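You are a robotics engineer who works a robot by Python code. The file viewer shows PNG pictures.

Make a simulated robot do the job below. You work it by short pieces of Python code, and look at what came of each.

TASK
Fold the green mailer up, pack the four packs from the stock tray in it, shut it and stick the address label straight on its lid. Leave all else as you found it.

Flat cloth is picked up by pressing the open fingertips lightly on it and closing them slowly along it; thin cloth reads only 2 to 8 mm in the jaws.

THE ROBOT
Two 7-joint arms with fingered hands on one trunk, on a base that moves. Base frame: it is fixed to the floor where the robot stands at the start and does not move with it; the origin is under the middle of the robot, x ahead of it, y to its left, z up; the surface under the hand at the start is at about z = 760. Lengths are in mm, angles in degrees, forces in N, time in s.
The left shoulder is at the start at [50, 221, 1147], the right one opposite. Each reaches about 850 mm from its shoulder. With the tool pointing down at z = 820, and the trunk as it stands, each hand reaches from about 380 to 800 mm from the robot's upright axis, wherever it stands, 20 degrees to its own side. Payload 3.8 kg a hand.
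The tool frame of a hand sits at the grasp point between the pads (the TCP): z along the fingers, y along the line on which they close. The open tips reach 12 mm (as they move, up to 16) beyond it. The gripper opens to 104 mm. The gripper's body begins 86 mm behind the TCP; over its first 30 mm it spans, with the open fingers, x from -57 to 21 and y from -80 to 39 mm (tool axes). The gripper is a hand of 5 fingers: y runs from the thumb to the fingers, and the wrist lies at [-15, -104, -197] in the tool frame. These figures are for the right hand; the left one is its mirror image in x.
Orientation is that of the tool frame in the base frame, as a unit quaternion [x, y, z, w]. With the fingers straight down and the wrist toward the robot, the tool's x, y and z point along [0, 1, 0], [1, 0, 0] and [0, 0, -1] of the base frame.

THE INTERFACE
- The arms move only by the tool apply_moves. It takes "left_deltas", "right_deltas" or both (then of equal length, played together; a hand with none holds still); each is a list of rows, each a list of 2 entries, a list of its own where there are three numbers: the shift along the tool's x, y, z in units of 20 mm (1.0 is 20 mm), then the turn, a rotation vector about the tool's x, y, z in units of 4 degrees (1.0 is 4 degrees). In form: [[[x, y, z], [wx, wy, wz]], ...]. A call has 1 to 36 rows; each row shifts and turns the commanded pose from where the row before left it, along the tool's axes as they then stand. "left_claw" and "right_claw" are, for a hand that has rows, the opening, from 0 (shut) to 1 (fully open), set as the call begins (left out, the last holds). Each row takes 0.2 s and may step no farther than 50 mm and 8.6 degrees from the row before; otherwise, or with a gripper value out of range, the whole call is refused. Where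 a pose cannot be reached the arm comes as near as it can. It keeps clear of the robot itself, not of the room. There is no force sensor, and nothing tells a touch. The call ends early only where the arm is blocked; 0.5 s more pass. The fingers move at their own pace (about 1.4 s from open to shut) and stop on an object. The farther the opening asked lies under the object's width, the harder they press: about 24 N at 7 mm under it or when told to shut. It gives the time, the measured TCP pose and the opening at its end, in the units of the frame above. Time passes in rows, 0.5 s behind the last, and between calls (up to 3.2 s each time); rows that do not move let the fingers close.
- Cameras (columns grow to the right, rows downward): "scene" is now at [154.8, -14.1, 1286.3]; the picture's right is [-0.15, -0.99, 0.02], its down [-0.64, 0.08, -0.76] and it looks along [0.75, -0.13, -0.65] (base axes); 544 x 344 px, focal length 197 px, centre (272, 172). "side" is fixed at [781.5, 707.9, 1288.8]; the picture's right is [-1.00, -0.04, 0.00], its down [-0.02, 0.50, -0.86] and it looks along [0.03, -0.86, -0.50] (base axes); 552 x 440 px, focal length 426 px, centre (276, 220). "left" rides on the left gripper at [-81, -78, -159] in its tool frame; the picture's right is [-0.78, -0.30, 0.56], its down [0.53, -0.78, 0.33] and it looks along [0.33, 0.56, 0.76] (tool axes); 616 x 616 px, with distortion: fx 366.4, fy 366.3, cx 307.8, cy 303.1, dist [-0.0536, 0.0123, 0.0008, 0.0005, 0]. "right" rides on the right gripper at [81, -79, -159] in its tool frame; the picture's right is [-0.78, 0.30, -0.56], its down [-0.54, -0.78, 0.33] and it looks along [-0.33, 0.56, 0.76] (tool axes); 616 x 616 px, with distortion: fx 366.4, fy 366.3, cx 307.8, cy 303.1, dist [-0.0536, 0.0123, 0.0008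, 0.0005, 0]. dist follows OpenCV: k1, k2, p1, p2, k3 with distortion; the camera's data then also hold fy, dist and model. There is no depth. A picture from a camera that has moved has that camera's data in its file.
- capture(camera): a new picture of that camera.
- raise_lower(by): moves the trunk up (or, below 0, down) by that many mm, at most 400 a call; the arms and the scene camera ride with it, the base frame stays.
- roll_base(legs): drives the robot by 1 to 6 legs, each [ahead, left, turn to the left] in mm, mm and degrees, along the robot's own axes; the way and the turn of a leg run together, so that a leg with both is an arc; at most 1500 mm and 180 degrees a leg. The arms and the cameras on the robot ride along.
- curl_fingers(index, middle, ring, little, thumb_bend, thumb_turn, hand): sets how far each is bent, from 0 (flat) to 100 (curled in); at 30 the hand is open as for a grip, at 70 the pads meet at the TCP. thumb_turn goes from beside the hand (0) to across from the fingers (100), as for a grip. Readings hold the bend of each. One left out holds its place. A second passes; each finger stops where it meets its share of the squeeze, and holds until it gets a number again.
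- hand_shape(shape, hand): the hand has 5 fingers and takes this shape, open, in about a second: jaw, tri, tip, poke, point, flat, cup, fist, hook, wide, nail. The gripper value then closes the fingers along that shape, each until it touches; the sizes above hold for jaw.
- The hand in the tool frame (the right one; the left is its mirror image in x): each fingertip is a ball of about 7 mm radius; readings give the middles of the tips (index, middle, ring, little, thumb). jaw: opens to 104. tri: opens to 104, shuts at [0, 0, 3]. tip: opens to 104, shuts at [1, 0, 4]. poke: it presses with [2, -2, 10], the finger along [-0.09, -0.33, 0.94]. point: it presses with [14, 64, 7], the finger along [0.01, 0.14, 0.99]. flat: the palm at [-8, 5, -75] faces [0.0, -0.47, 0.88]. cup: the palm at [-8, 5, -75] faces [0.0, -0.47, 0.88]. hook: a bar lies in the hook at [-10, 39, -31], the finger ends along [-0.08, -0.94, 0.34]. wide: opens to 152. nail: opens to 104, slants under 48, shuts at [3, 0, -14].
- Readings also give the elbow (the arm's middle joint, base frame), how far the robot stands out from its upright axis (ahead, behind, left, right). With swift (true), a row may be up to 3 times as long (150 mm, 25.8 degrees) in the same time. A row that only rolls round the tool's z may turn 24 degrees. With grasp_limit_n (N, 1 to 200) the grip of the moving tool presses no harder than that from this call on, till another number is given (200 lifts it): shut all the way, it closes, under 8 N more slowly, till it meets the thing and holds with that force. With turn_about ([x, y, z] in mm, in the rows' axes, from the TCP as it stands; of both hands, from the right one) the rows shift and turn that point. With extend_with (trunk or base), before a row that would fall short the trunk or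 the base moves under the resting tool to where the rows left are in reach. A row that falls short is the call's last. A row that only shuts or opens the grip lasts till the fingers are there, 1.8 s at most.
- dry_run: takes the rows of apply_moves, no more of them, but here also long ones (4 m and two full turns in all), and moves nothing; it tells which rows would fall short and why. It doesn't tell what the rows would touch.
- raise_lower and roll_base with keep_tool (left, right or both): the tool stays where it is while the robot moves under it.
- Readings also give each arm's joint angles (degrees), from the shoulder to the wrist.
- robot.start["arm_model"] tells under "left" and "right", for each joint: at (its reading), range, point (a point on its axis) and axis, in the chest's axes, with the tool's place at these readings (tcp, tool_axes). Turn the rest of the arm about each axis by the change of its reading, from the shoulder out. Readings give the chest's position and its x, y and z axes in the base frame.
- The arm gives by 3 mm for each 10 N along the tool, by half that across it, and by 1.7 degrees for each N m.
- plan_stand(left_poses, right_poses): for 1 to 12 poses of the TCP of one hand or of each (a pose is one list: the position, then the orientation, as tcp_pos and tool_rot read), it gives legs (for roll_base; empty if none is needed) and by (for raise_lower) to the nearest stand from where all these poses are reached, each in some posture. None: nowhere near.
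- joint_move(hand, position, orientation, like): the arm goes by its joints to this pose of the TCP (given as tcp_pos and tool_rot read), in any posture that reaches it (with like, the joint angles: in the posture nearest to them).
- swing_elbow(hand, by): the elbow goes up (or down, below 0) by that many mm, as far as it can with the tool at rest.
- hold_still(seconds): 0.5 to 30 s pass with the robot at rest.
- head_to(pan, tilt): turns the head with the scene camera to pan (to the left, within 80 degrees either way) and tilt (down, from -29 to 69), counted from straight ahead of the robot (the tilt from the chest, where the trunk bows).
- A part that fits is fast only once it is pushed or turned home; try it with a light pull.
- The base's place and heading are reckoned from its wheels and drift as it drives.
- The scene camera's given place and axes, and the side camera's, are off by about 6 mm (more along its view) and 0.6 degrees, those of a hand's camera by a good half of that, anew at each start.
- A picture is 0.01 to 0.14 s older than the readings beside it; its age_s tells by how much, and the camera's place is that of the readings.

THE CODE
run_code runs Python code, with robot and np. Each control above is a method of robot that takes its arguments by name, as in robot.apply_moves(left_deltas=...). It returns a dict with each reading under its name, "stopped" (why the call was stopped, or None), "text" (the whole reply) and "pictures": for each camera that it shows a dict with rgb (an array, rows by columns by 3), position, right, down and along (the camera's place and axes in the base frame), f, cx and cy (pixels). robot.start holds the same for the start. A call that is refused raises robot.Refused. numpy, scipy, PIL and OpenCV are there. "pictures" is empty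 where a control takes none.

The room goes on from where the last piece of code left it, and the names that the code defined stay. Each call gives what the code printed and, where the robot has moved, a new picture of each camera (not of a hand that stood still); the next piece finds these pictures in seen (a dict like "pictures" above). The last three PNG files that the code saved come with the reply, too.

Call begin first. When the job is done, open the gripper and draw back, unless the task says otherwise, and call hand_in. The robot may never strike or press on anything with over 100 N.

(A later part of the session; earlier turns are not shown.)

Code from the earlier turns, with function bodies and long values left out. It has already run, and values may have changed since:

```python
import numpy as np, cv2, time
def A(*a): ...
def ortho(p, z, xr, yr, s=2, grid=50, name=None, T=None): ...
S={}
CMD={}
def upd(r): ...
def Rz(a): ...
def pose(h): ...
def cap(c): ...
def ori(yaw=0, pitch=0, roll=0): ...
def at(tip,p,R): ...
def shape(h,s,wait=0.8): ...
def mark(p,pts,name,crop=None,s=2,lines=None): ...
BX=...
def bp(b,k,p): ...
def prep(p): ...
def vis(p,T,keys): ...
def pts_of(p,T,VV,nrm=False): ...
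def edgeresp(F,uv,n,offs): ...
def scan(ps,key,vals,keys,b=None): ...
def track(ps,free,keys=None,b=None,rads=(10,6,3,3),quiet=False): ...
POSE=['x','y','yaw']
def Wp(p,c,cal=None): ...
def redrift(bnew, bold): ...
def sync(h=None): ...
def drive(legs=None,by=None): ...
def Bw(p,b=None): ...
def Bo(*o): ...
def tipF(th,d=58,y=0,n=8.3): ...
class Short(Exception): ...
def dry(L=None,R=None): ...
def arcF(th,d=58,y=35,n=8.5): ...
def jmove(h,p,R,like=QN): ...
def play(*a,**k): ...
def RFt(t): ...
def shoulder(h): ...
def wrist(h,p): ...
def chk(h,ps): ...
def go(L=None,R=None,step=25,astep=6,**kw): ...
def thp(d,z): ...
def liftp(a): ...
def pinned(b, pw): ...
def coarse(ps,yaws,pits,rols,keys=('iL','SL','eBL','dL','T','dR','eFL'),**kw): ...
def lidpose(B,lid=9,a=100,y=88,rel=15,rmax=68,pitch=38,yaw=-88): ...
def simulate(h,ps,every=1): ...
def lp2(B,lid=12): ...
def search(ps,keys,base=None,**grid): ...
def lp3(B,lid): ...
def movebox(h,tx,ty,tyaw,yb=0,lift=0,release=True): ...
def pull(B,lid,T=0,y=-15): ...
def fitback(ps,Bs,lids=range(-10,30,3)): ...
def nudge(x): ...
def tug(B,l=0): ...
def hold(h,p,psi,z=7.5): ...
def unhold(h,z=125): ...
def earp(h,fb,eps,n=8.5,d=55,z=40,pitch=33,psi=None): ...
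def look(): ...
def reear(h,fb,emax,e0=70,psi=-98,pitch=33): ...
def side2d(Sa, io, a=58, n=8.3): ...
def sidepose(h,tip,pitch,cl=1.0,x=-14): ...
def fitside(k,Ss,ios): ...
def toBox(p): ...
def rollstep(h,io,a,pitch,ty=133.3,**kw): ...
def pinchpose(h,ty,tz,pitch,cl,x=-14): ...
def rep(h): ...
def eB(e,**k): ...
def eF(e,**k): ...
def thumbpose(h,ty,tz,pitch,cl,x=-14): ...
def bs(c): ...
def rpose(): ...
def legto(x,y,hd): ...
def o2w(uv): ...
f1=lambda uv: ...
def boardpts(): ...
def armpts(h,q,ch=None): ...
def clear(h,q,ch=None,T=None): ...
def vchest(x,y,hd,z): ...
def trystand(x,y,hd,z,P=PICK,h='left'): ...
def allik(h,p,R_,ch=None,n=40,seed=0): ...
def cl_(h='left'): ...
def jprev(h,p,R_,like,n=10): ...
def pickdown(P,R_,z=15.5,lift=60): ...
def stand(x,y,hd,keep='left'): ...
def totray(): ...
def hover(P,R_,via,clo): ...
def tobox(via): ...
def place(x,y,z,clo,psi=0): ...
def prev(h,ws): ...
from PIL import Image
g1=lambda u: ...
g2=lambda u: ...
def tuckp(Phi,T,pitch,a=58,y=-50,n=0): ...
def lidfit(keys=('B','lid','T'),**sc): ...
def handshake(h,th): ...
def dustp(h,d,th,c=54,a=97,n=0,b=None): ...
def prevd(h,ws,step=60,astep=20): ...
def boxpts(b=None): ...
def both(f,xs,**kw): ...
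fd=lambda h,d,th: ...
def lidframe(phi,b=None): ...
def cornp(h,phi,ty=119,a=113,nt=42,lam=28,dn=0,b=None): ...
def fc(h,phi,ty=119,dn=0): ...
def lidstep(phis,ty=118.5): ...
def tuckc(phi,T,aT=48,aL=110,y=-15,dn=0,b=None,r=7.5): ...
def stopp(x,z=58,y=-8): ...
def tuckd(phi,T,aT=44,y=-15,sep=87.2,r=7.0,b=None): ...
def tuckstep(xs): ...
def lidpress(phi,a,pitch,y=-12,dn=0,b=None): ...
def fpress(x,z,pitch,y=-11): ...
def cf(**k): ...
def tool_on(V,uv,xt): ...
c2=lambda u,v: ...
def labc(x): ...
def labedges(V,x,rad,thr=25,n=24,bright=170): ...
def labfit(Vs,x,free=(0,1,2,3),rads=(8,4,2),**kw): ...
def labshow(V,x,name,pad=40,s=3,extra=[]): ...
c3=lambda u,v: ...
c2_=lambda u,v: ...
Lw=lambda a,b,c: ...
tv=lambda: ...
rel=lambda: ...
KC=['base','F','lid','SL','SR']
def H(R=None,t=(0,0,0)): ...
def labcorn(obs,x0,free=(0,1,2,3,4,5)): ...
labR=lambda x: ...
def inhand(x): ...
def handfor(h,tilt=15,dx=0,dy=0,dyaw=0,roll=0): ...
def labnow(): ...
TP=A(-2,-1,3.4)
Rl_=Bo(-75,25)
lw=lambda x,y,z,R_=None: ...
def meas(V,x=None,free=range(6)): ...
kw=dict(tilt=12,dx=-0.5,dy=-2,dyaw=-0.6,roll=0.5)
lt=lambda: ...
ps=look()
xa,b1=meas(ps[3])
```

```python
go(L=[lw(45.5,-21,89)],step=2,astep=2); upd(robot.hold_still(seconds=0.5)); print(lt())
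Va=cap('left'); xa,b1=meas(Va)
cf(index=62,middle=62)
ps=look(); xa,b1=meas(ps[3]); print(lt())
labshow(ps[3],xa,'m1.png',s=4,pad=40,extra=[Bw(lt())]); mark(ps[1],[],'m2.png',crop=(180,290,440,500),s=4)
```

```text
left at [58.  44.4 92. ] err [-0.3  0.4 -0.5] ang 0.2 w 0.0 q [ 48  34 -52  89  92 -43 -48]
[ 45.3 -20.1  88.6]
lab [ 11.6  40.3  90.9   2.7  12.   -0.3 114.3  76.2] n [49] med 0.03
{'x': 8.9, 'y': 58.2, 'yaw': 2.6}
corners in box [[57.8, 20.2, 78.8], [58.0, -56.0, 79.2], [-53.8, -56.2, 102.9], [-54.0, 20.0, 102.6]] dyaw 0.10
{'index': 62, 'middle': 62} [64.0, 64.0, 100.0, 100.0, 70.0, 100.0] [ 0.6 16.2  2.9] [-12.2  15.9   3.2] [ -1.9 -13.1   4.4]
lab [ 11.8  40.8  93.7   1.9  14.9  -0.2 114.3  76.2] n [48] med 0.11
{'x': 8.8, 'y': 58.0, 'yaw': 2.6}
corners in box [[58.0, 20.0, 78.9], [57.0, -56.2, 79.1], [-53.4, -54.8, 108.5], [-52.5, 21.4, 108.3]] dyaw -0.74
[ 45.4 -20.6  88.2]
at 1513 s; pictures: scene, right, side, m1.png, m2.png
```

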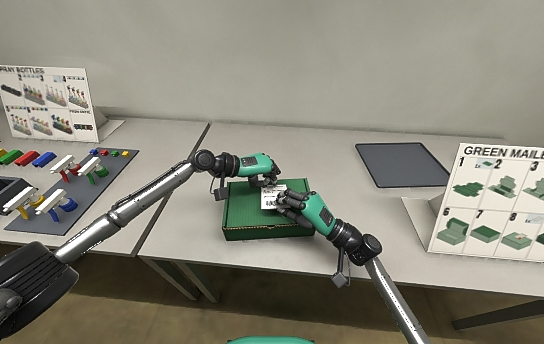

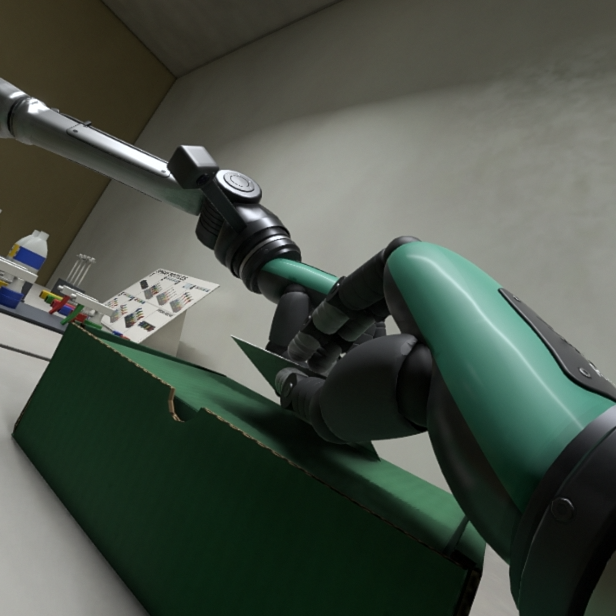

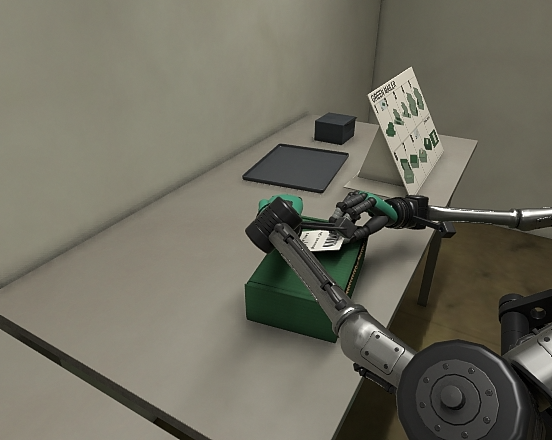

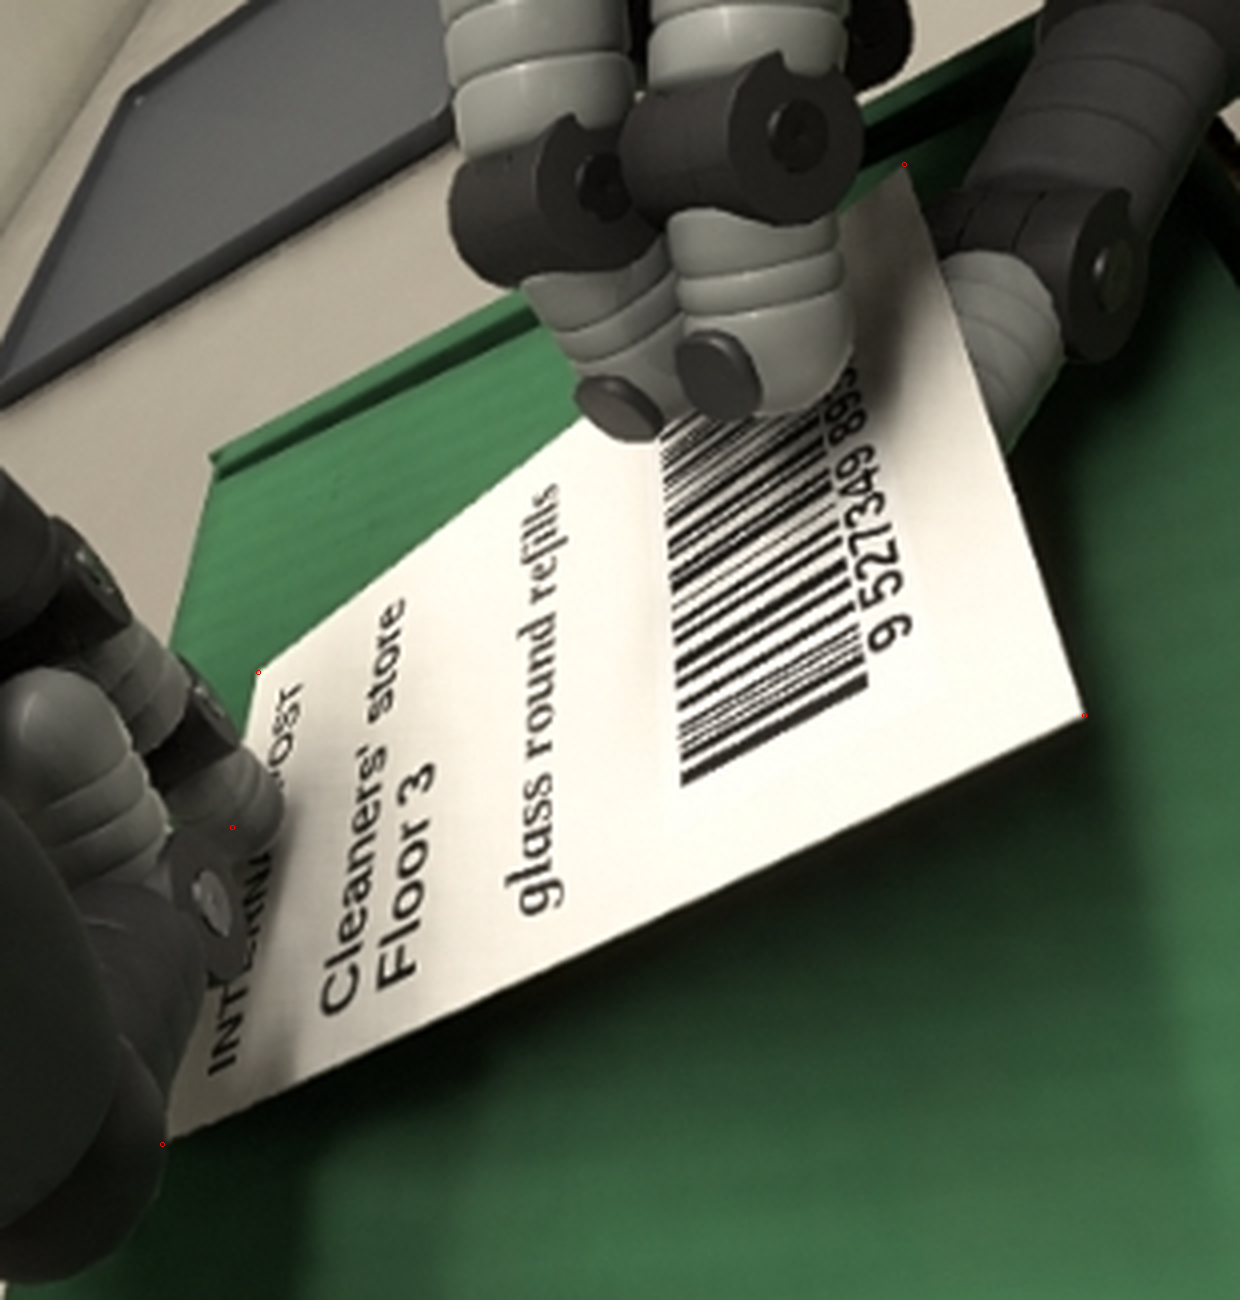

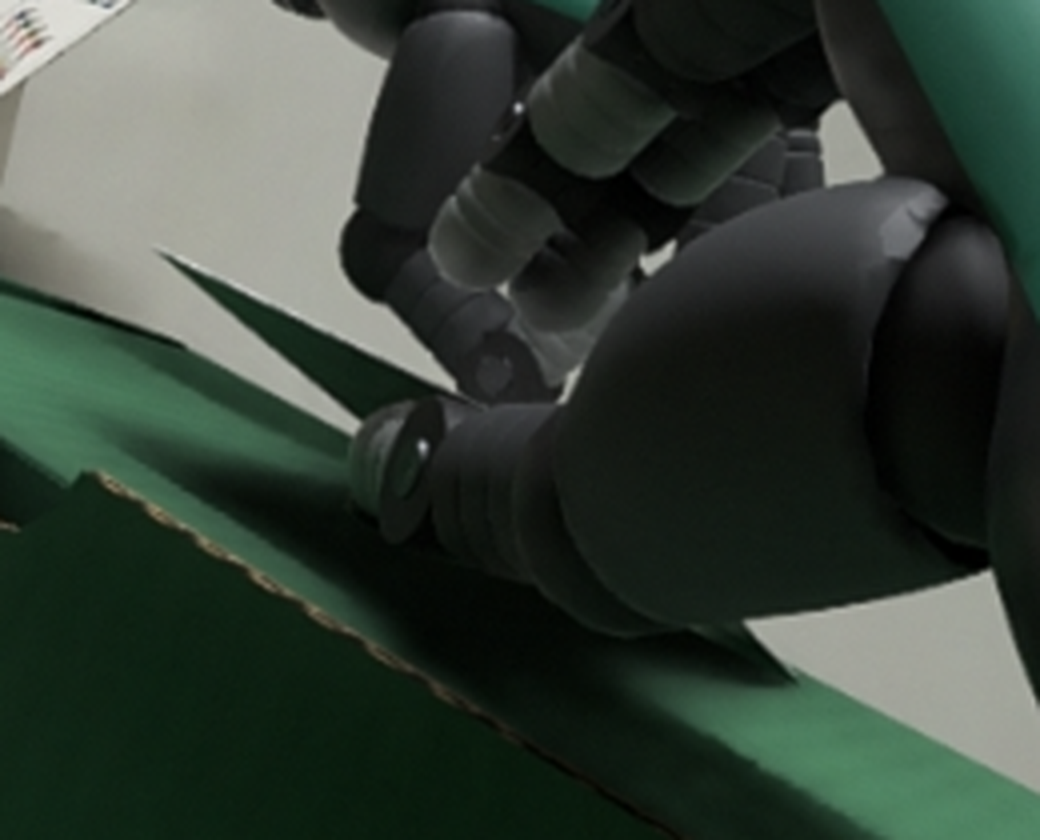

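```python
w=CMD['right']; d=Rz(BX['yaw'])
go(R=[(w[0]+d@A(-12,-1,0),w[1])],step=2); Va=cap('left'); xa,b1=meas(Va,xa)
go(R=[(w[0]+d@A(-32,-4,1),w[1])],step=2.5); upd(robot.hold_still(seconds=0.5))
ps=look(); print(lt())
mark(ps[3],[],'m1.png',crop=(270,190,616,500),s=3); mark(ps[1],[],'m2.png',crop=(150,270,440,500),s=3.5)
```

```text
right at [-46.1  29.7 110.3] err [ 0.5 -0.2  1.1] ang 0.5 w 14.5 q [  -6   16  -11  105  124  -45 -101]
numpy/_core/fromnumeric.py:3860: RuntimeWarning: Mean of empty slice.
  return _methods._mean(a, axis=axis, dtype=dtype,
numpy/_core/_methods.py:144: RuntimeWarning: invalid value encountered in scalar divide
  ret = ret.dtype.type(ret / rcount)
lab [ 62.3  86.2  95.2 -72.6  31.4 -46.1 114.3  76.2] n [0] med nan
{'x': 8.8, 'y': 57.7, 'yaw': 2.7}
corners in box [[89.2, -0.7, 42.0], [45.3, -41.7, 88.9], [20.5, 52.7, 148.4], [64.4, 93.7, 101.5]] dyaw -75.29
right at [-66.4  24.6 110.7] err [ 0.  -1.3  0.5] ang 0.3 w 9.7 q [ -10   16  -10  109  125  -46 -102]
[ 47.1 -21.1  87.5]
at 1519 s; pictures: scene, right, side, m1.png, m2.png
```

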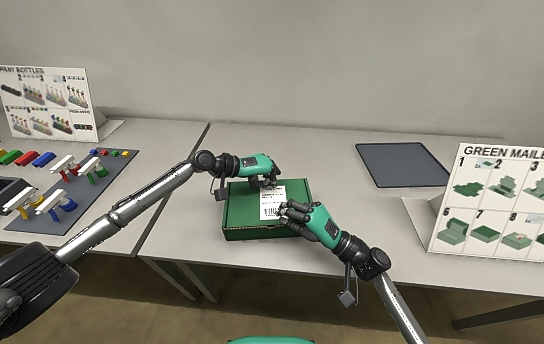

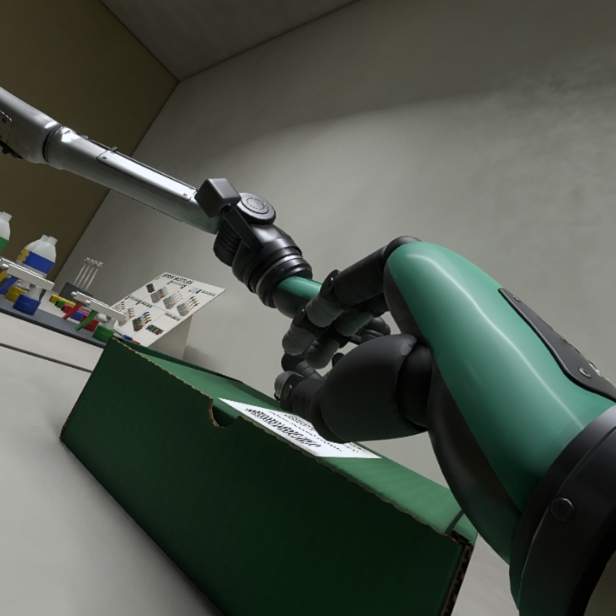

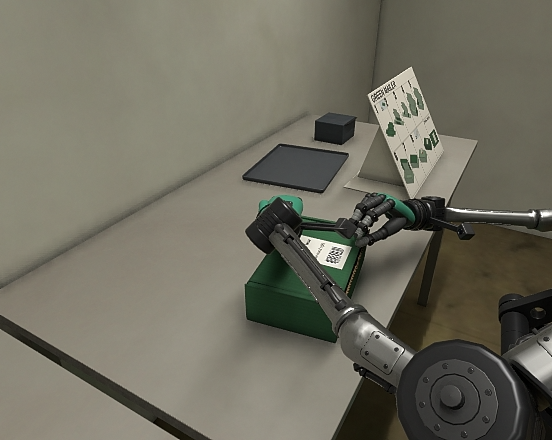

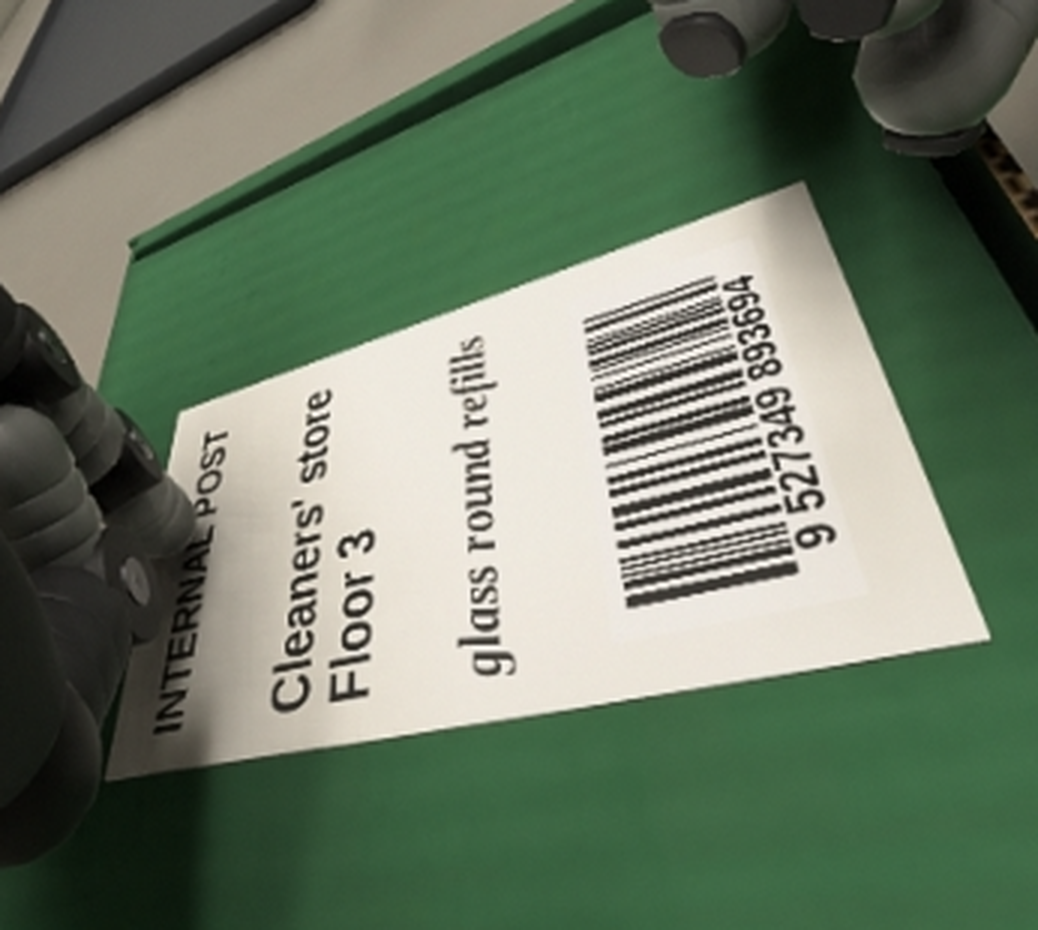

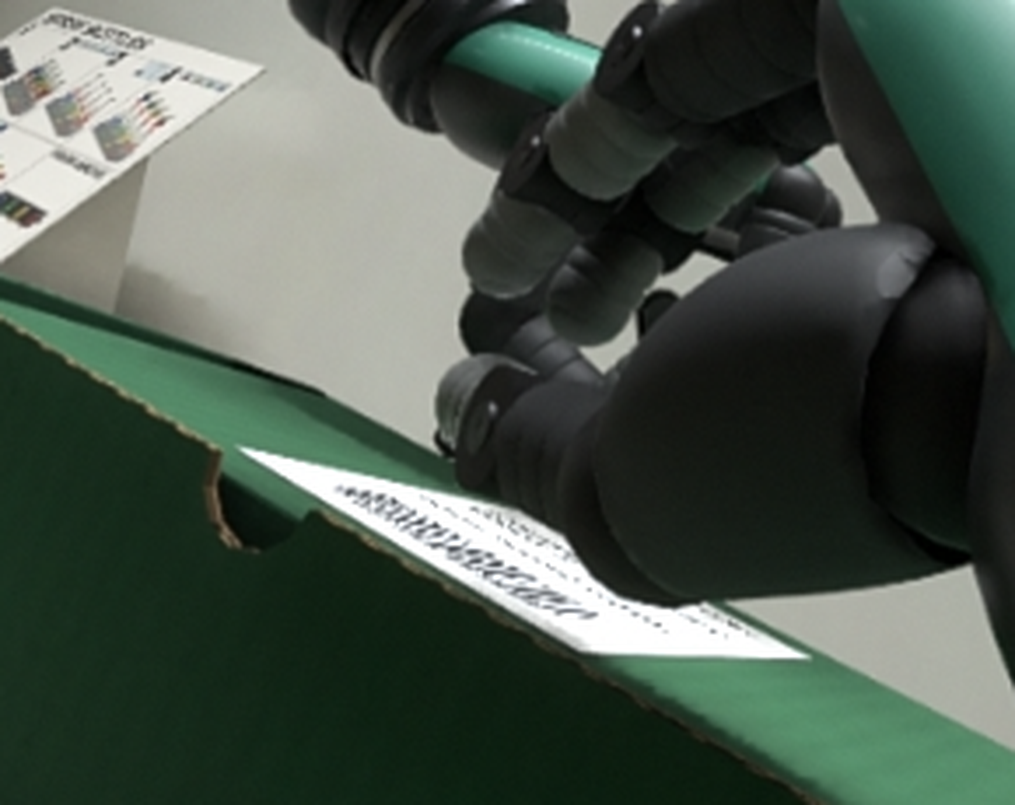

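```python
c4=lambda u,v:A(270+u/3,190+v/3)-0.5
xf=labcorn([(ps[3],0,c4(106,780)),(ps[3],1,c4(180,411)),(ps[3],2,c4(804,181)),(ps[3],3,c4(991,639))],[10,40,78,2,-1,0,114.3,76.2])
xf,b1=meas(ps[3],xf)
go(R=[(CMD['right'][0]+A(-5,-15,70),CMD['right'][1])],step=12)
V=cap('left'); xf,b1=meas(V,xf)
ortho(V,78,(-90,110),(-90,130),s=4,grid=1000,name='m1.png')
```

```text
corn [  6.3  45.3  77.    1.6  -2.1  -0.1 114.3  76.2] [ 0.  -0.3 -0.1  0.3 -0.  -0.1  0.1  0.1]
lab [  6.3  45.2  76.8   1.8  -2.2  -0.1 114.3  76.2] n [61] med 0.22
{'x': 9.6, 'y': 58.0, 'yaw': 3.1}
corners in box [[53.9, 24.2, 78.9], [52.2, -52.0, 79.1], [-62.0, -49.4, 74.8], [-60.3, 26.8, 74.6]] dyaw -1.30
right at [-70.6  11.2 180. ] err [ 0.8  0.4 -0.2] ang 0.4 w 9.7 q [-11  24  -8 121 123 -38 -90]
lab [  6.2  45.4  76.9   1.7  -2.1  -0.1 114.3  76.2] n [70] med 0.2
{'x': 9.4, 'y': 58.5, 'yaw': 2.8}
corners in box [[53.9, 24.1, 79.0], [52.6, -52.1, 79.1], [-61.6, -50.0, 74.9], [-60.3, 26.2, 74.7]] dyaw -1.02
at 1520 s; pictures: scene, right, side, m1.png
```

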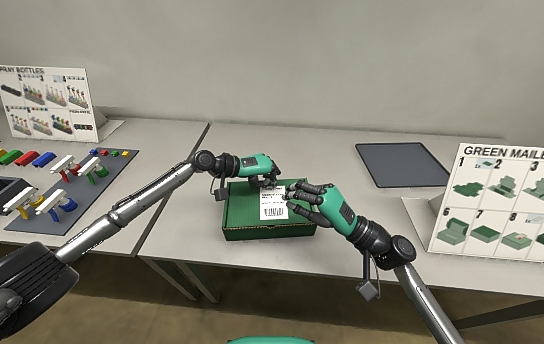

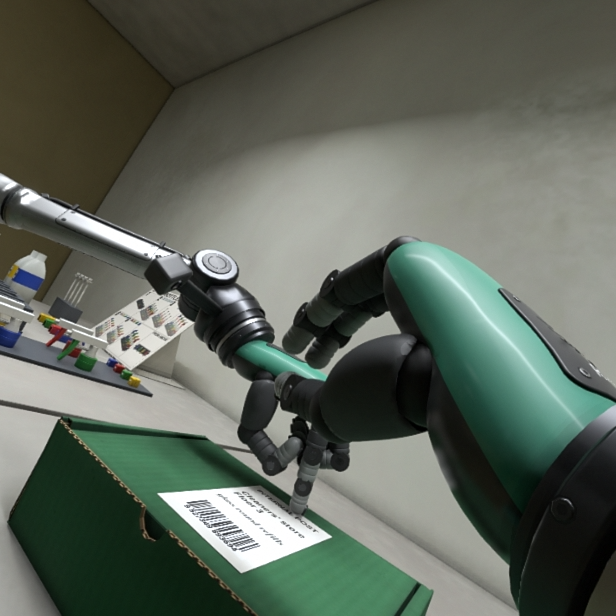

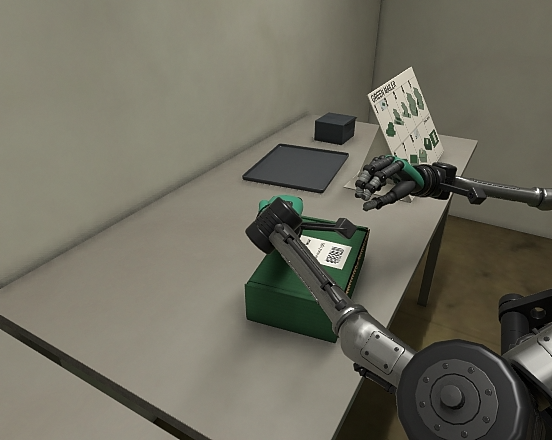

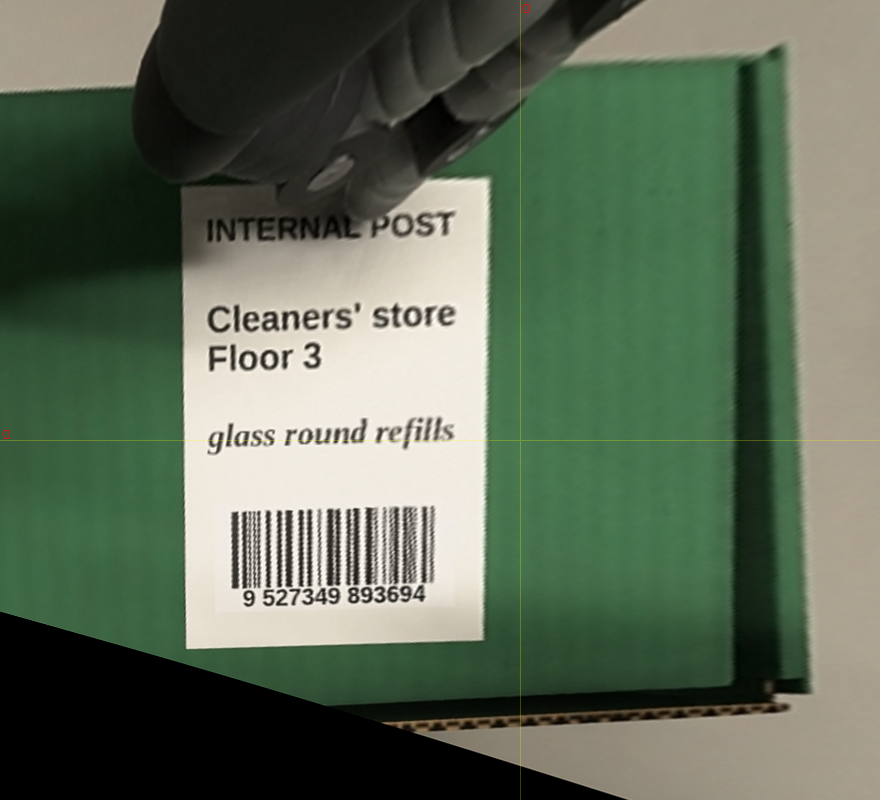

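```python
Rf=labR(xf); cf0=A(xf[:3])
lp=lambda a,b,h: at(TP,cf0+Rf@A(a,b,0)+A(0,0,7+h),Rl_)
ltl=lambda: np.round((pose('left')[0]+pose('left')[1]@A(S['left_fingertips'][0])-cf0)@Rf-A(0,0,7),1)
print('now',ltl(),'cmd',(CMD['left'][0]+CMD['left'][1]@TP-cf0)@Rf-A(0,0,7))
w=CMD['left']
go(L=[(w[0]-A(0,0,6),w[1])],step=2); upd(robot.hold_still(seconds=0.8)); print(ltl(),S['left_bend'])
go(L=[(w[0]+A(0,0,12),w[1]),lp(0,0,14),lp(0,0,4)],step=6,quiet=True)
go(L=[lp(0,0,-6)],step=2); upd(robot.hold_still(seconds=1.0)); print(ltl(),S['left_bend'],S['left_fingertips'][0])
ps=look(); mark(ps[1],[],'m1.png',crop=(0,380,440,616),s=2.6)
```

```text
now [50.9 -4.7  2.5] cmd [50.6 -4.   3.2]
left at [59.  44.  87.4] err [ 0.8 -0.   0.9] ang 0.3 w 0.0 q [ 48  34 -52  89  92 -43 -48]
[50.9 -4.7  1. ] [71.0, 93.0, 95.0, 96.0, 100.0, 100.0]
left at [ 8.7 45.5 87. ] err [ 0.7 -1.   5.6] ang 0.7 w 0.0 q [ 43  41 -54 101  88 -38 -41]
[ 2.2 -2.3  1.1] [71.0, 93.0, 95.0, 96.0, 100.0, 100.0] [-1.3, 0.9, 2.5]
at 1527 s; pictures: scene, left, side, m1.png
```

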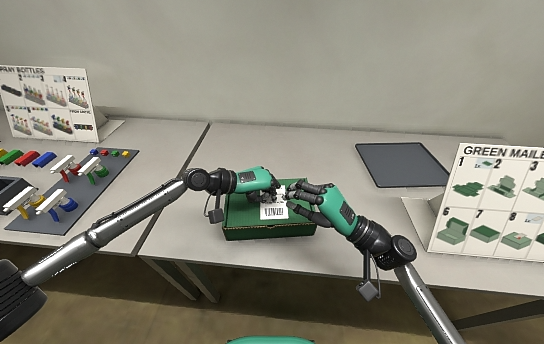

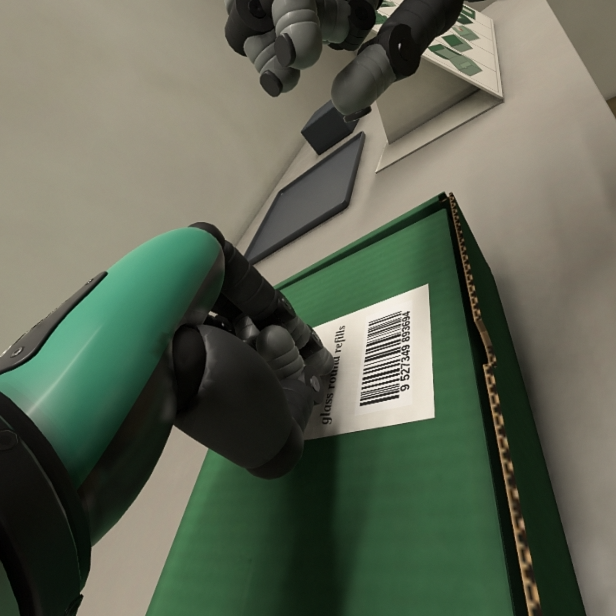

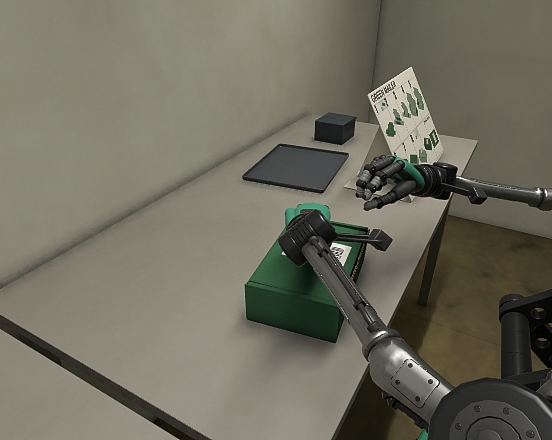

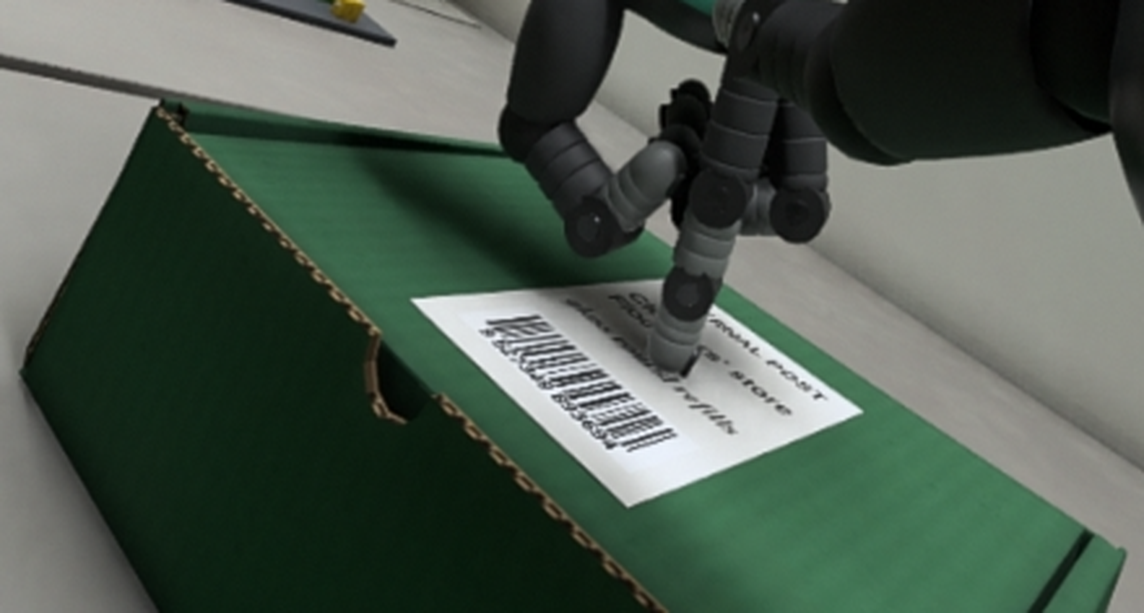

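```python
go(R=[(CMD['right'][0]+A(-10,-70,25),CMD['right'][1])],step=15,quiet=True)
go(L=[lp(0,0,14)],step=6,quiet=True)
for a,b in [(-45,0),(-45,27),(-45,-27),(45,-27),(45,27),(0,0)]:
    go(L=[lp(a,b,14),lp(a,b,5)],step=10,quiet=True)
    go(L=[lp(a,b,-5 if (a,b)!=(0,0) else -8)],step=2.5,quiet=True); upd(robot.hold_still(seconds=0.6)); print((a,b),ltl())
    go(L=[lp(a,b,14)],step=7,quiet=True)
go(L=[lp(50,20,50)],step=12)
ps=look(); xg,b1=meas(ps[3],xf); labshow(ps[3],xg,'m1.png',s=3,pad=80)
```

```text
(-45, 0) [-42.6  -1.    1.7]
(-45, 27) [-44.   24.1   2.2]
(-45, -27) [-42.8 -29.1  -0.5]
(45, -27) [ 47.9 -29.1   0.6]
(45, 27) [46.9 24.7  0.1]
(0, 0) [ 1.8 -2.4  1.1]
left at [ 57.9  67.7 135.6] err [ 0.6 -0.4 -3.6] ang 0.1 w 0.0 q [ 50  39 -50  94  94 -46 -44]
lab [  6.9  45.6  77.4   1.7  -2.   -0.  114.3  76.2] n [95] med 0.21
{'x': 10.5, 'y': 58.2, 'yaw': 2.7}
corners in box [[53.6, 24.7, 79.4], [52.4, -51.5, 79.4], [-61.8, -49.6, 75.3], [-60.6, 26.6, 75.3]] dyaw -0.95
at 1560 s; pictures: scene, right, left, side, m1.png
```

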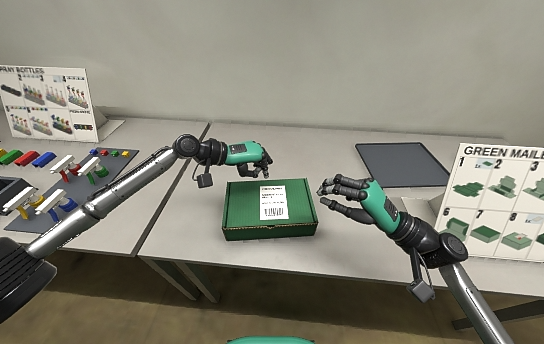

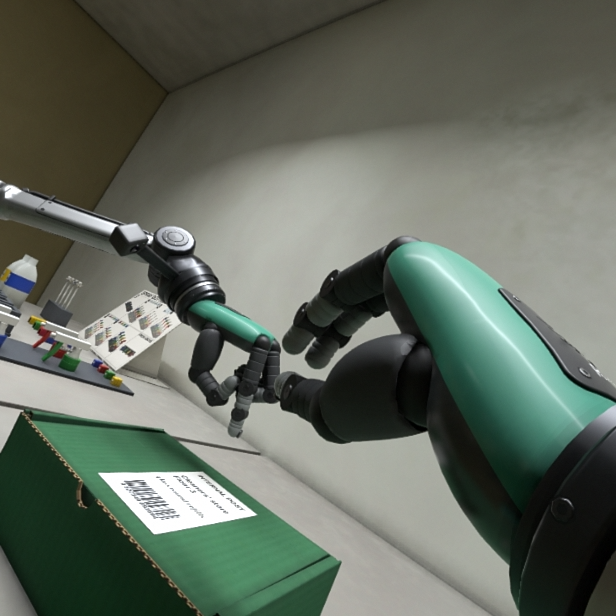

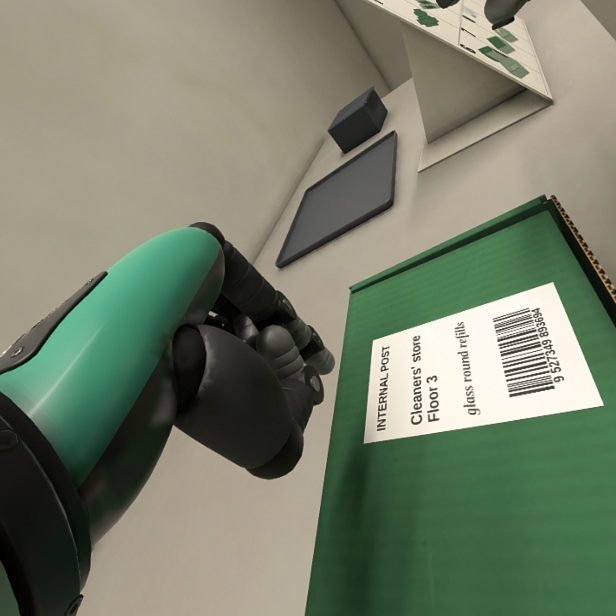

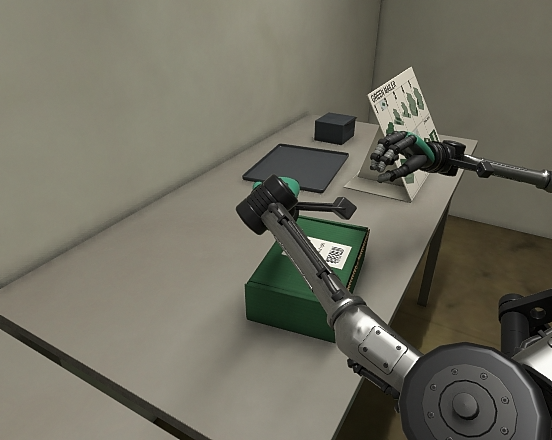

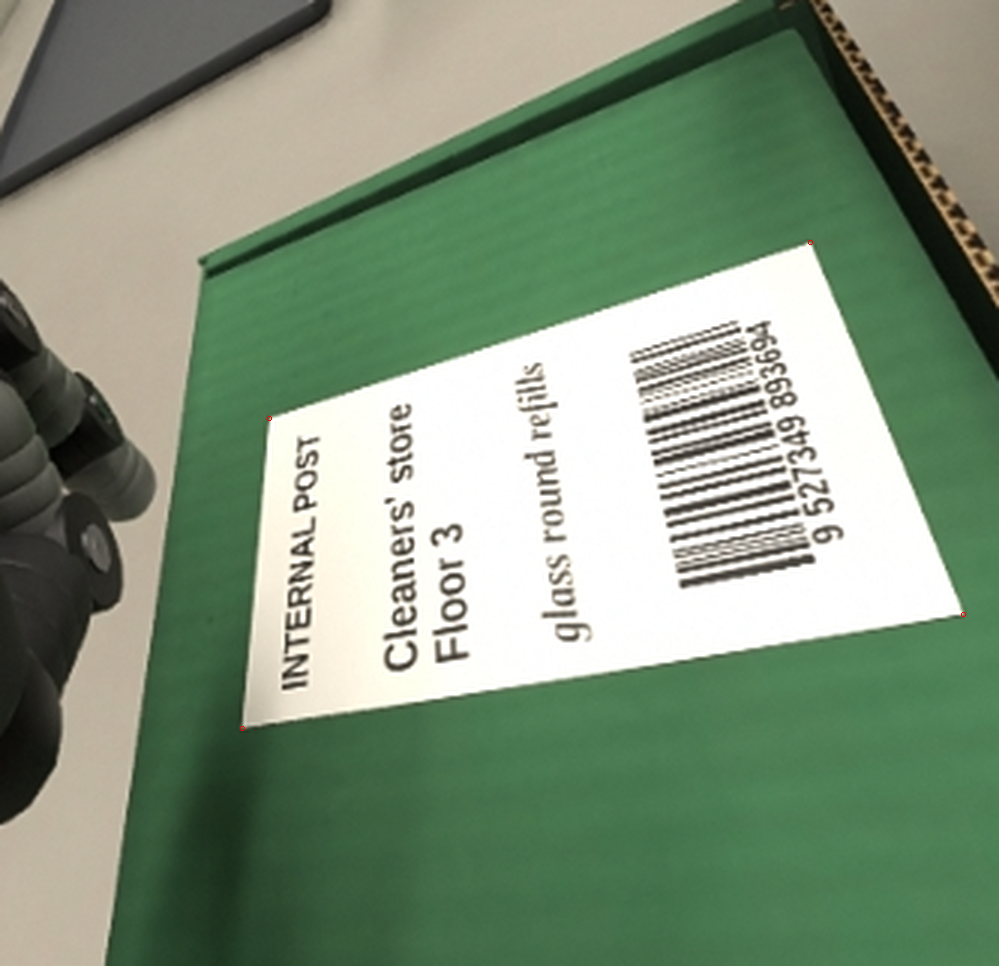

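```python
go(L=[lp(0,0,14),lp(0,0,5)],step=10,quiet=True)
go(L=[lp(0,0,-1)],step=2,quiet=True); print(ltl()); V=cap('left')
go(L=[lp(5,-7,-1)],step=1.5,quiet=True); print(ltl())
go(L=[lp(5,-7,14)],step=5,quiet=True); go(L=[lp(50,20,50)],step=12)
ps=look(); xg2,b2=meas(ps[3],xg); labshow(ps[3],xg2,'m1.png',s=3,pad=80)
```

```text
[ 1.8 -3.2 -0. ]
[ 2.4 -6.8  2.4]
left at [ 57.3  68.5 136.4] err [-0.   0.5 -2.8] ang 0.2 w 0.0 q [ 50  39 -50  95  94 -46 -43]
lab [  5.4  45.2  75.8   1.6  -2.1   0.  114.3  76.2] n [93] med 0.22
{'x': 8.0, 'y': 60.0, 'yaw': 2.9}
corners in box [[54.7, 22.2, 77.9], [52.9, -54.0, 77.9], [-61.3, -51.4, 73.7], [-59.5, 24.8, 73.7]] dyaw -1.32
at 1568 s; pictures: scene, side, m1.png
```

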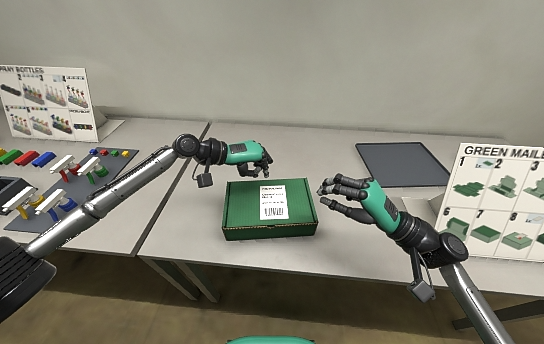

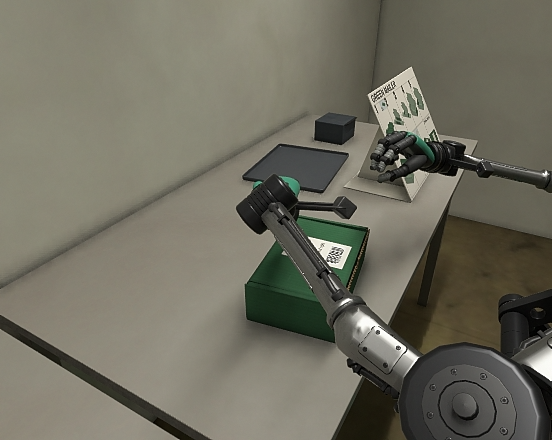

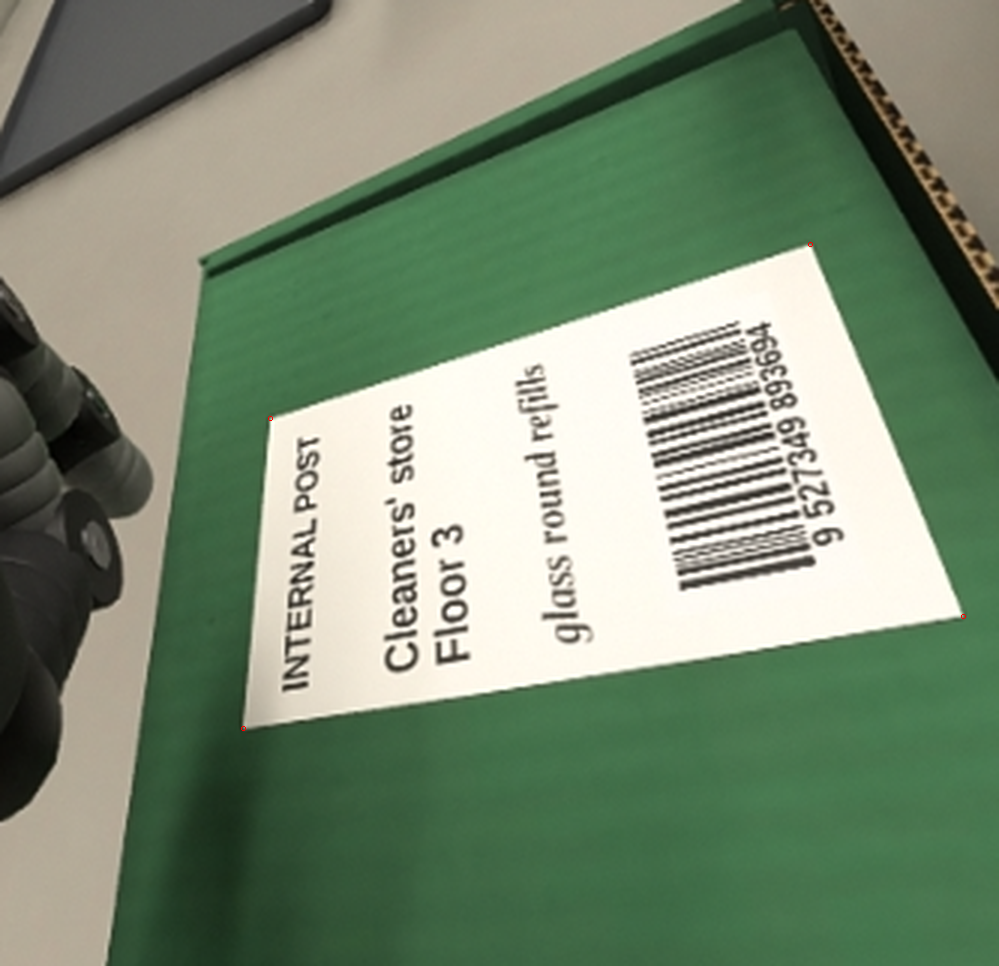

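```python
prev('left',[(Bw((20,120,230)),Bo(-60,25)),(A(-40,270,300),ori(-40,25))]); prev('right',[(A(-70,-90,270),ori(50,50))])
go(L=[(Bw((20,120,230)),Bo(-60,25)),(A(-40,270,300),ori(-40,25))],R=[(A(-70,-90,270),ori(50,50))],step=20)
shape('left','jaw',0.8); shape('right','jaw',0.8)
play(L=[CMD['left']]*2,R=[CMD['right']]*2,lc=1.0,rc=1.0,quiet=True)
upd(robot.hold_still(seconds=3))
ps=look()
s0=robot.start['pictures']['side']['rgb']
W_=Image.new('RGB',(1104,440)); W_.paste(Image.fromarray(s0),(0,0)); W_.paste(Image.fromarray(ps[0]['rgb']),(552,0)); W_.resize((1656,660),Image.LANCZOS).save('m1.png')
mark(ps[2],[],'m2.png',crop=(200,160,340,260),s=7)
```

```text
[ 24. 182. 230.] e 0 [ 46  66 -39 118  95 -41 -22] el [-319.  537.  314.] (543, 'knuckle') (171, 'thumb')
[-40. 270. 300.] e 0 [ 44 108 -36 137 113 -20 -12] el [-447.  563.  478.] (644, 'knuckle') (266, 'thumb')
[-70. -90. 270.] e 0 [-23  60  20 139 116 -22 -52] el [-487. -419.  271.] (206, 'wrist') (195, 'thumb')
left at [-41.  269.6 296.9] err [-1.  -0.4 -3.1] ang 0.2 w 0.0 q [ 46 107 -38 137 111 -20 -11]
right at [-68.4 -90.8 269. ] err [ 1.6 -0.8 -1. ] ang 0.3 w 9.7 q [-23  60  19 139 118 -22 -54]
left jaw [[-6.2, 53.2, 3.9], [11.2, 58.2, 3.9], [28.0, 59.8, 0.3], [42.9, 57.5, -19.1], [0.0, -59.1, 0.6]]
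right jaw [[6.6, 56.4, 3.3], [-10.4, 58.8, 4.0], [-27.7, 58.7, 0.0], [-43.3, 56.8, -19.3], [-0.2, -59.4, 2.3]]
at 1580 s; pictures: scene, right, left, side, m1.png, m2.png
```

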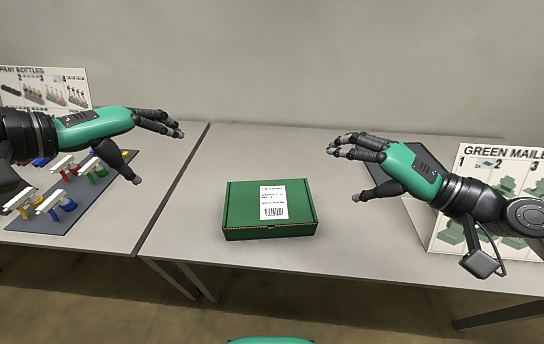

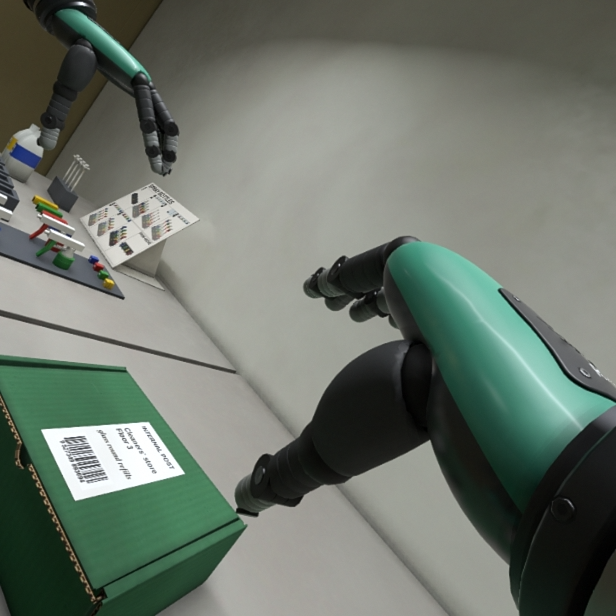

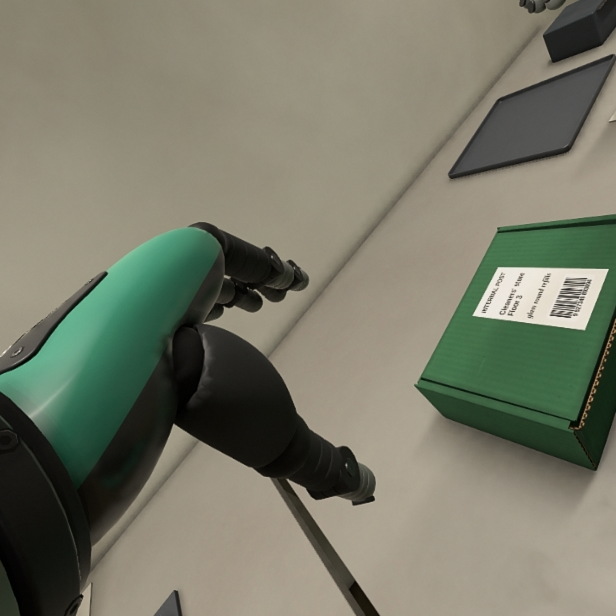

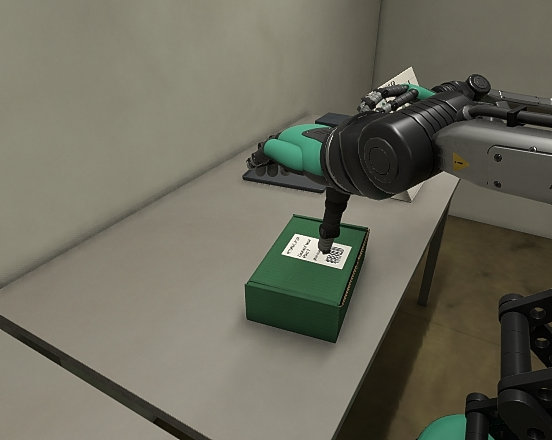

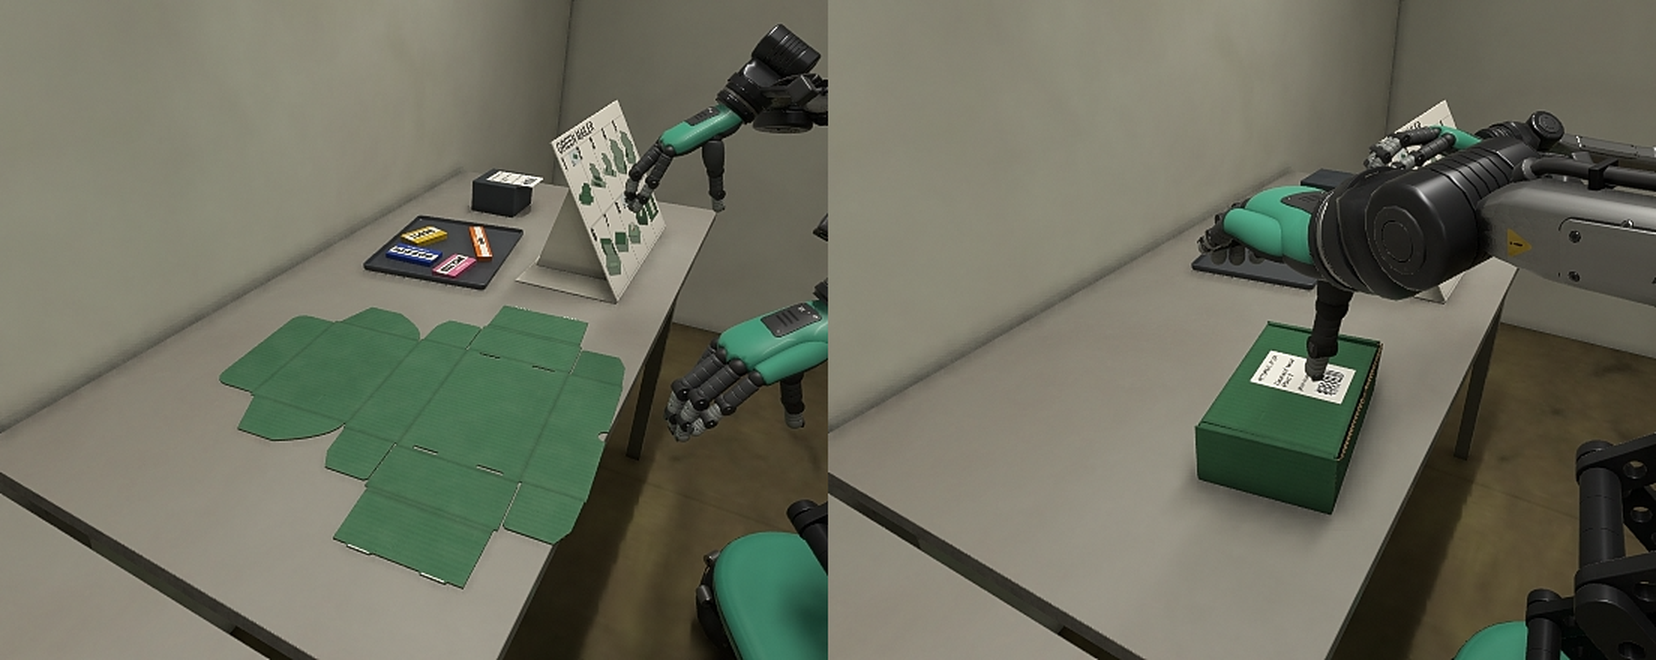

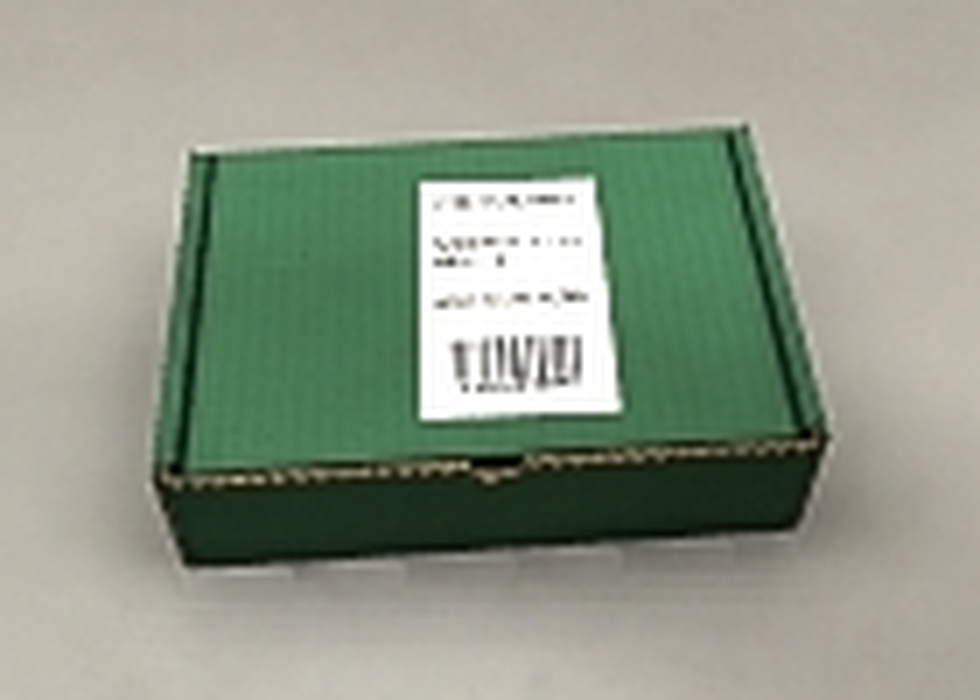

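```python
r=upd(robot.roll_base(legs=[[-180.0,0.0,0.0]])); sync(); print(r['stopped'],rpose())
upd(robot.hold_still(seconds=2)); sd=cap('side')
W_=Image.new('RGB',(600,300)); W_.paste(Image.fromarray(s0).crop((200,55,500,355)),(0,0)); W_.paste(Image.fromarray(sd['rgb']).crop((200,55,500,355)),(300,0)); W_.resize((1500,750),Image.LANCZOS).save('m1.png')
```

```text
None (array([-658.5,   65.9]), np.float64(-1.1199313245151223))
at 1586 s; pictures: scene, right, left, side, m1.png
```

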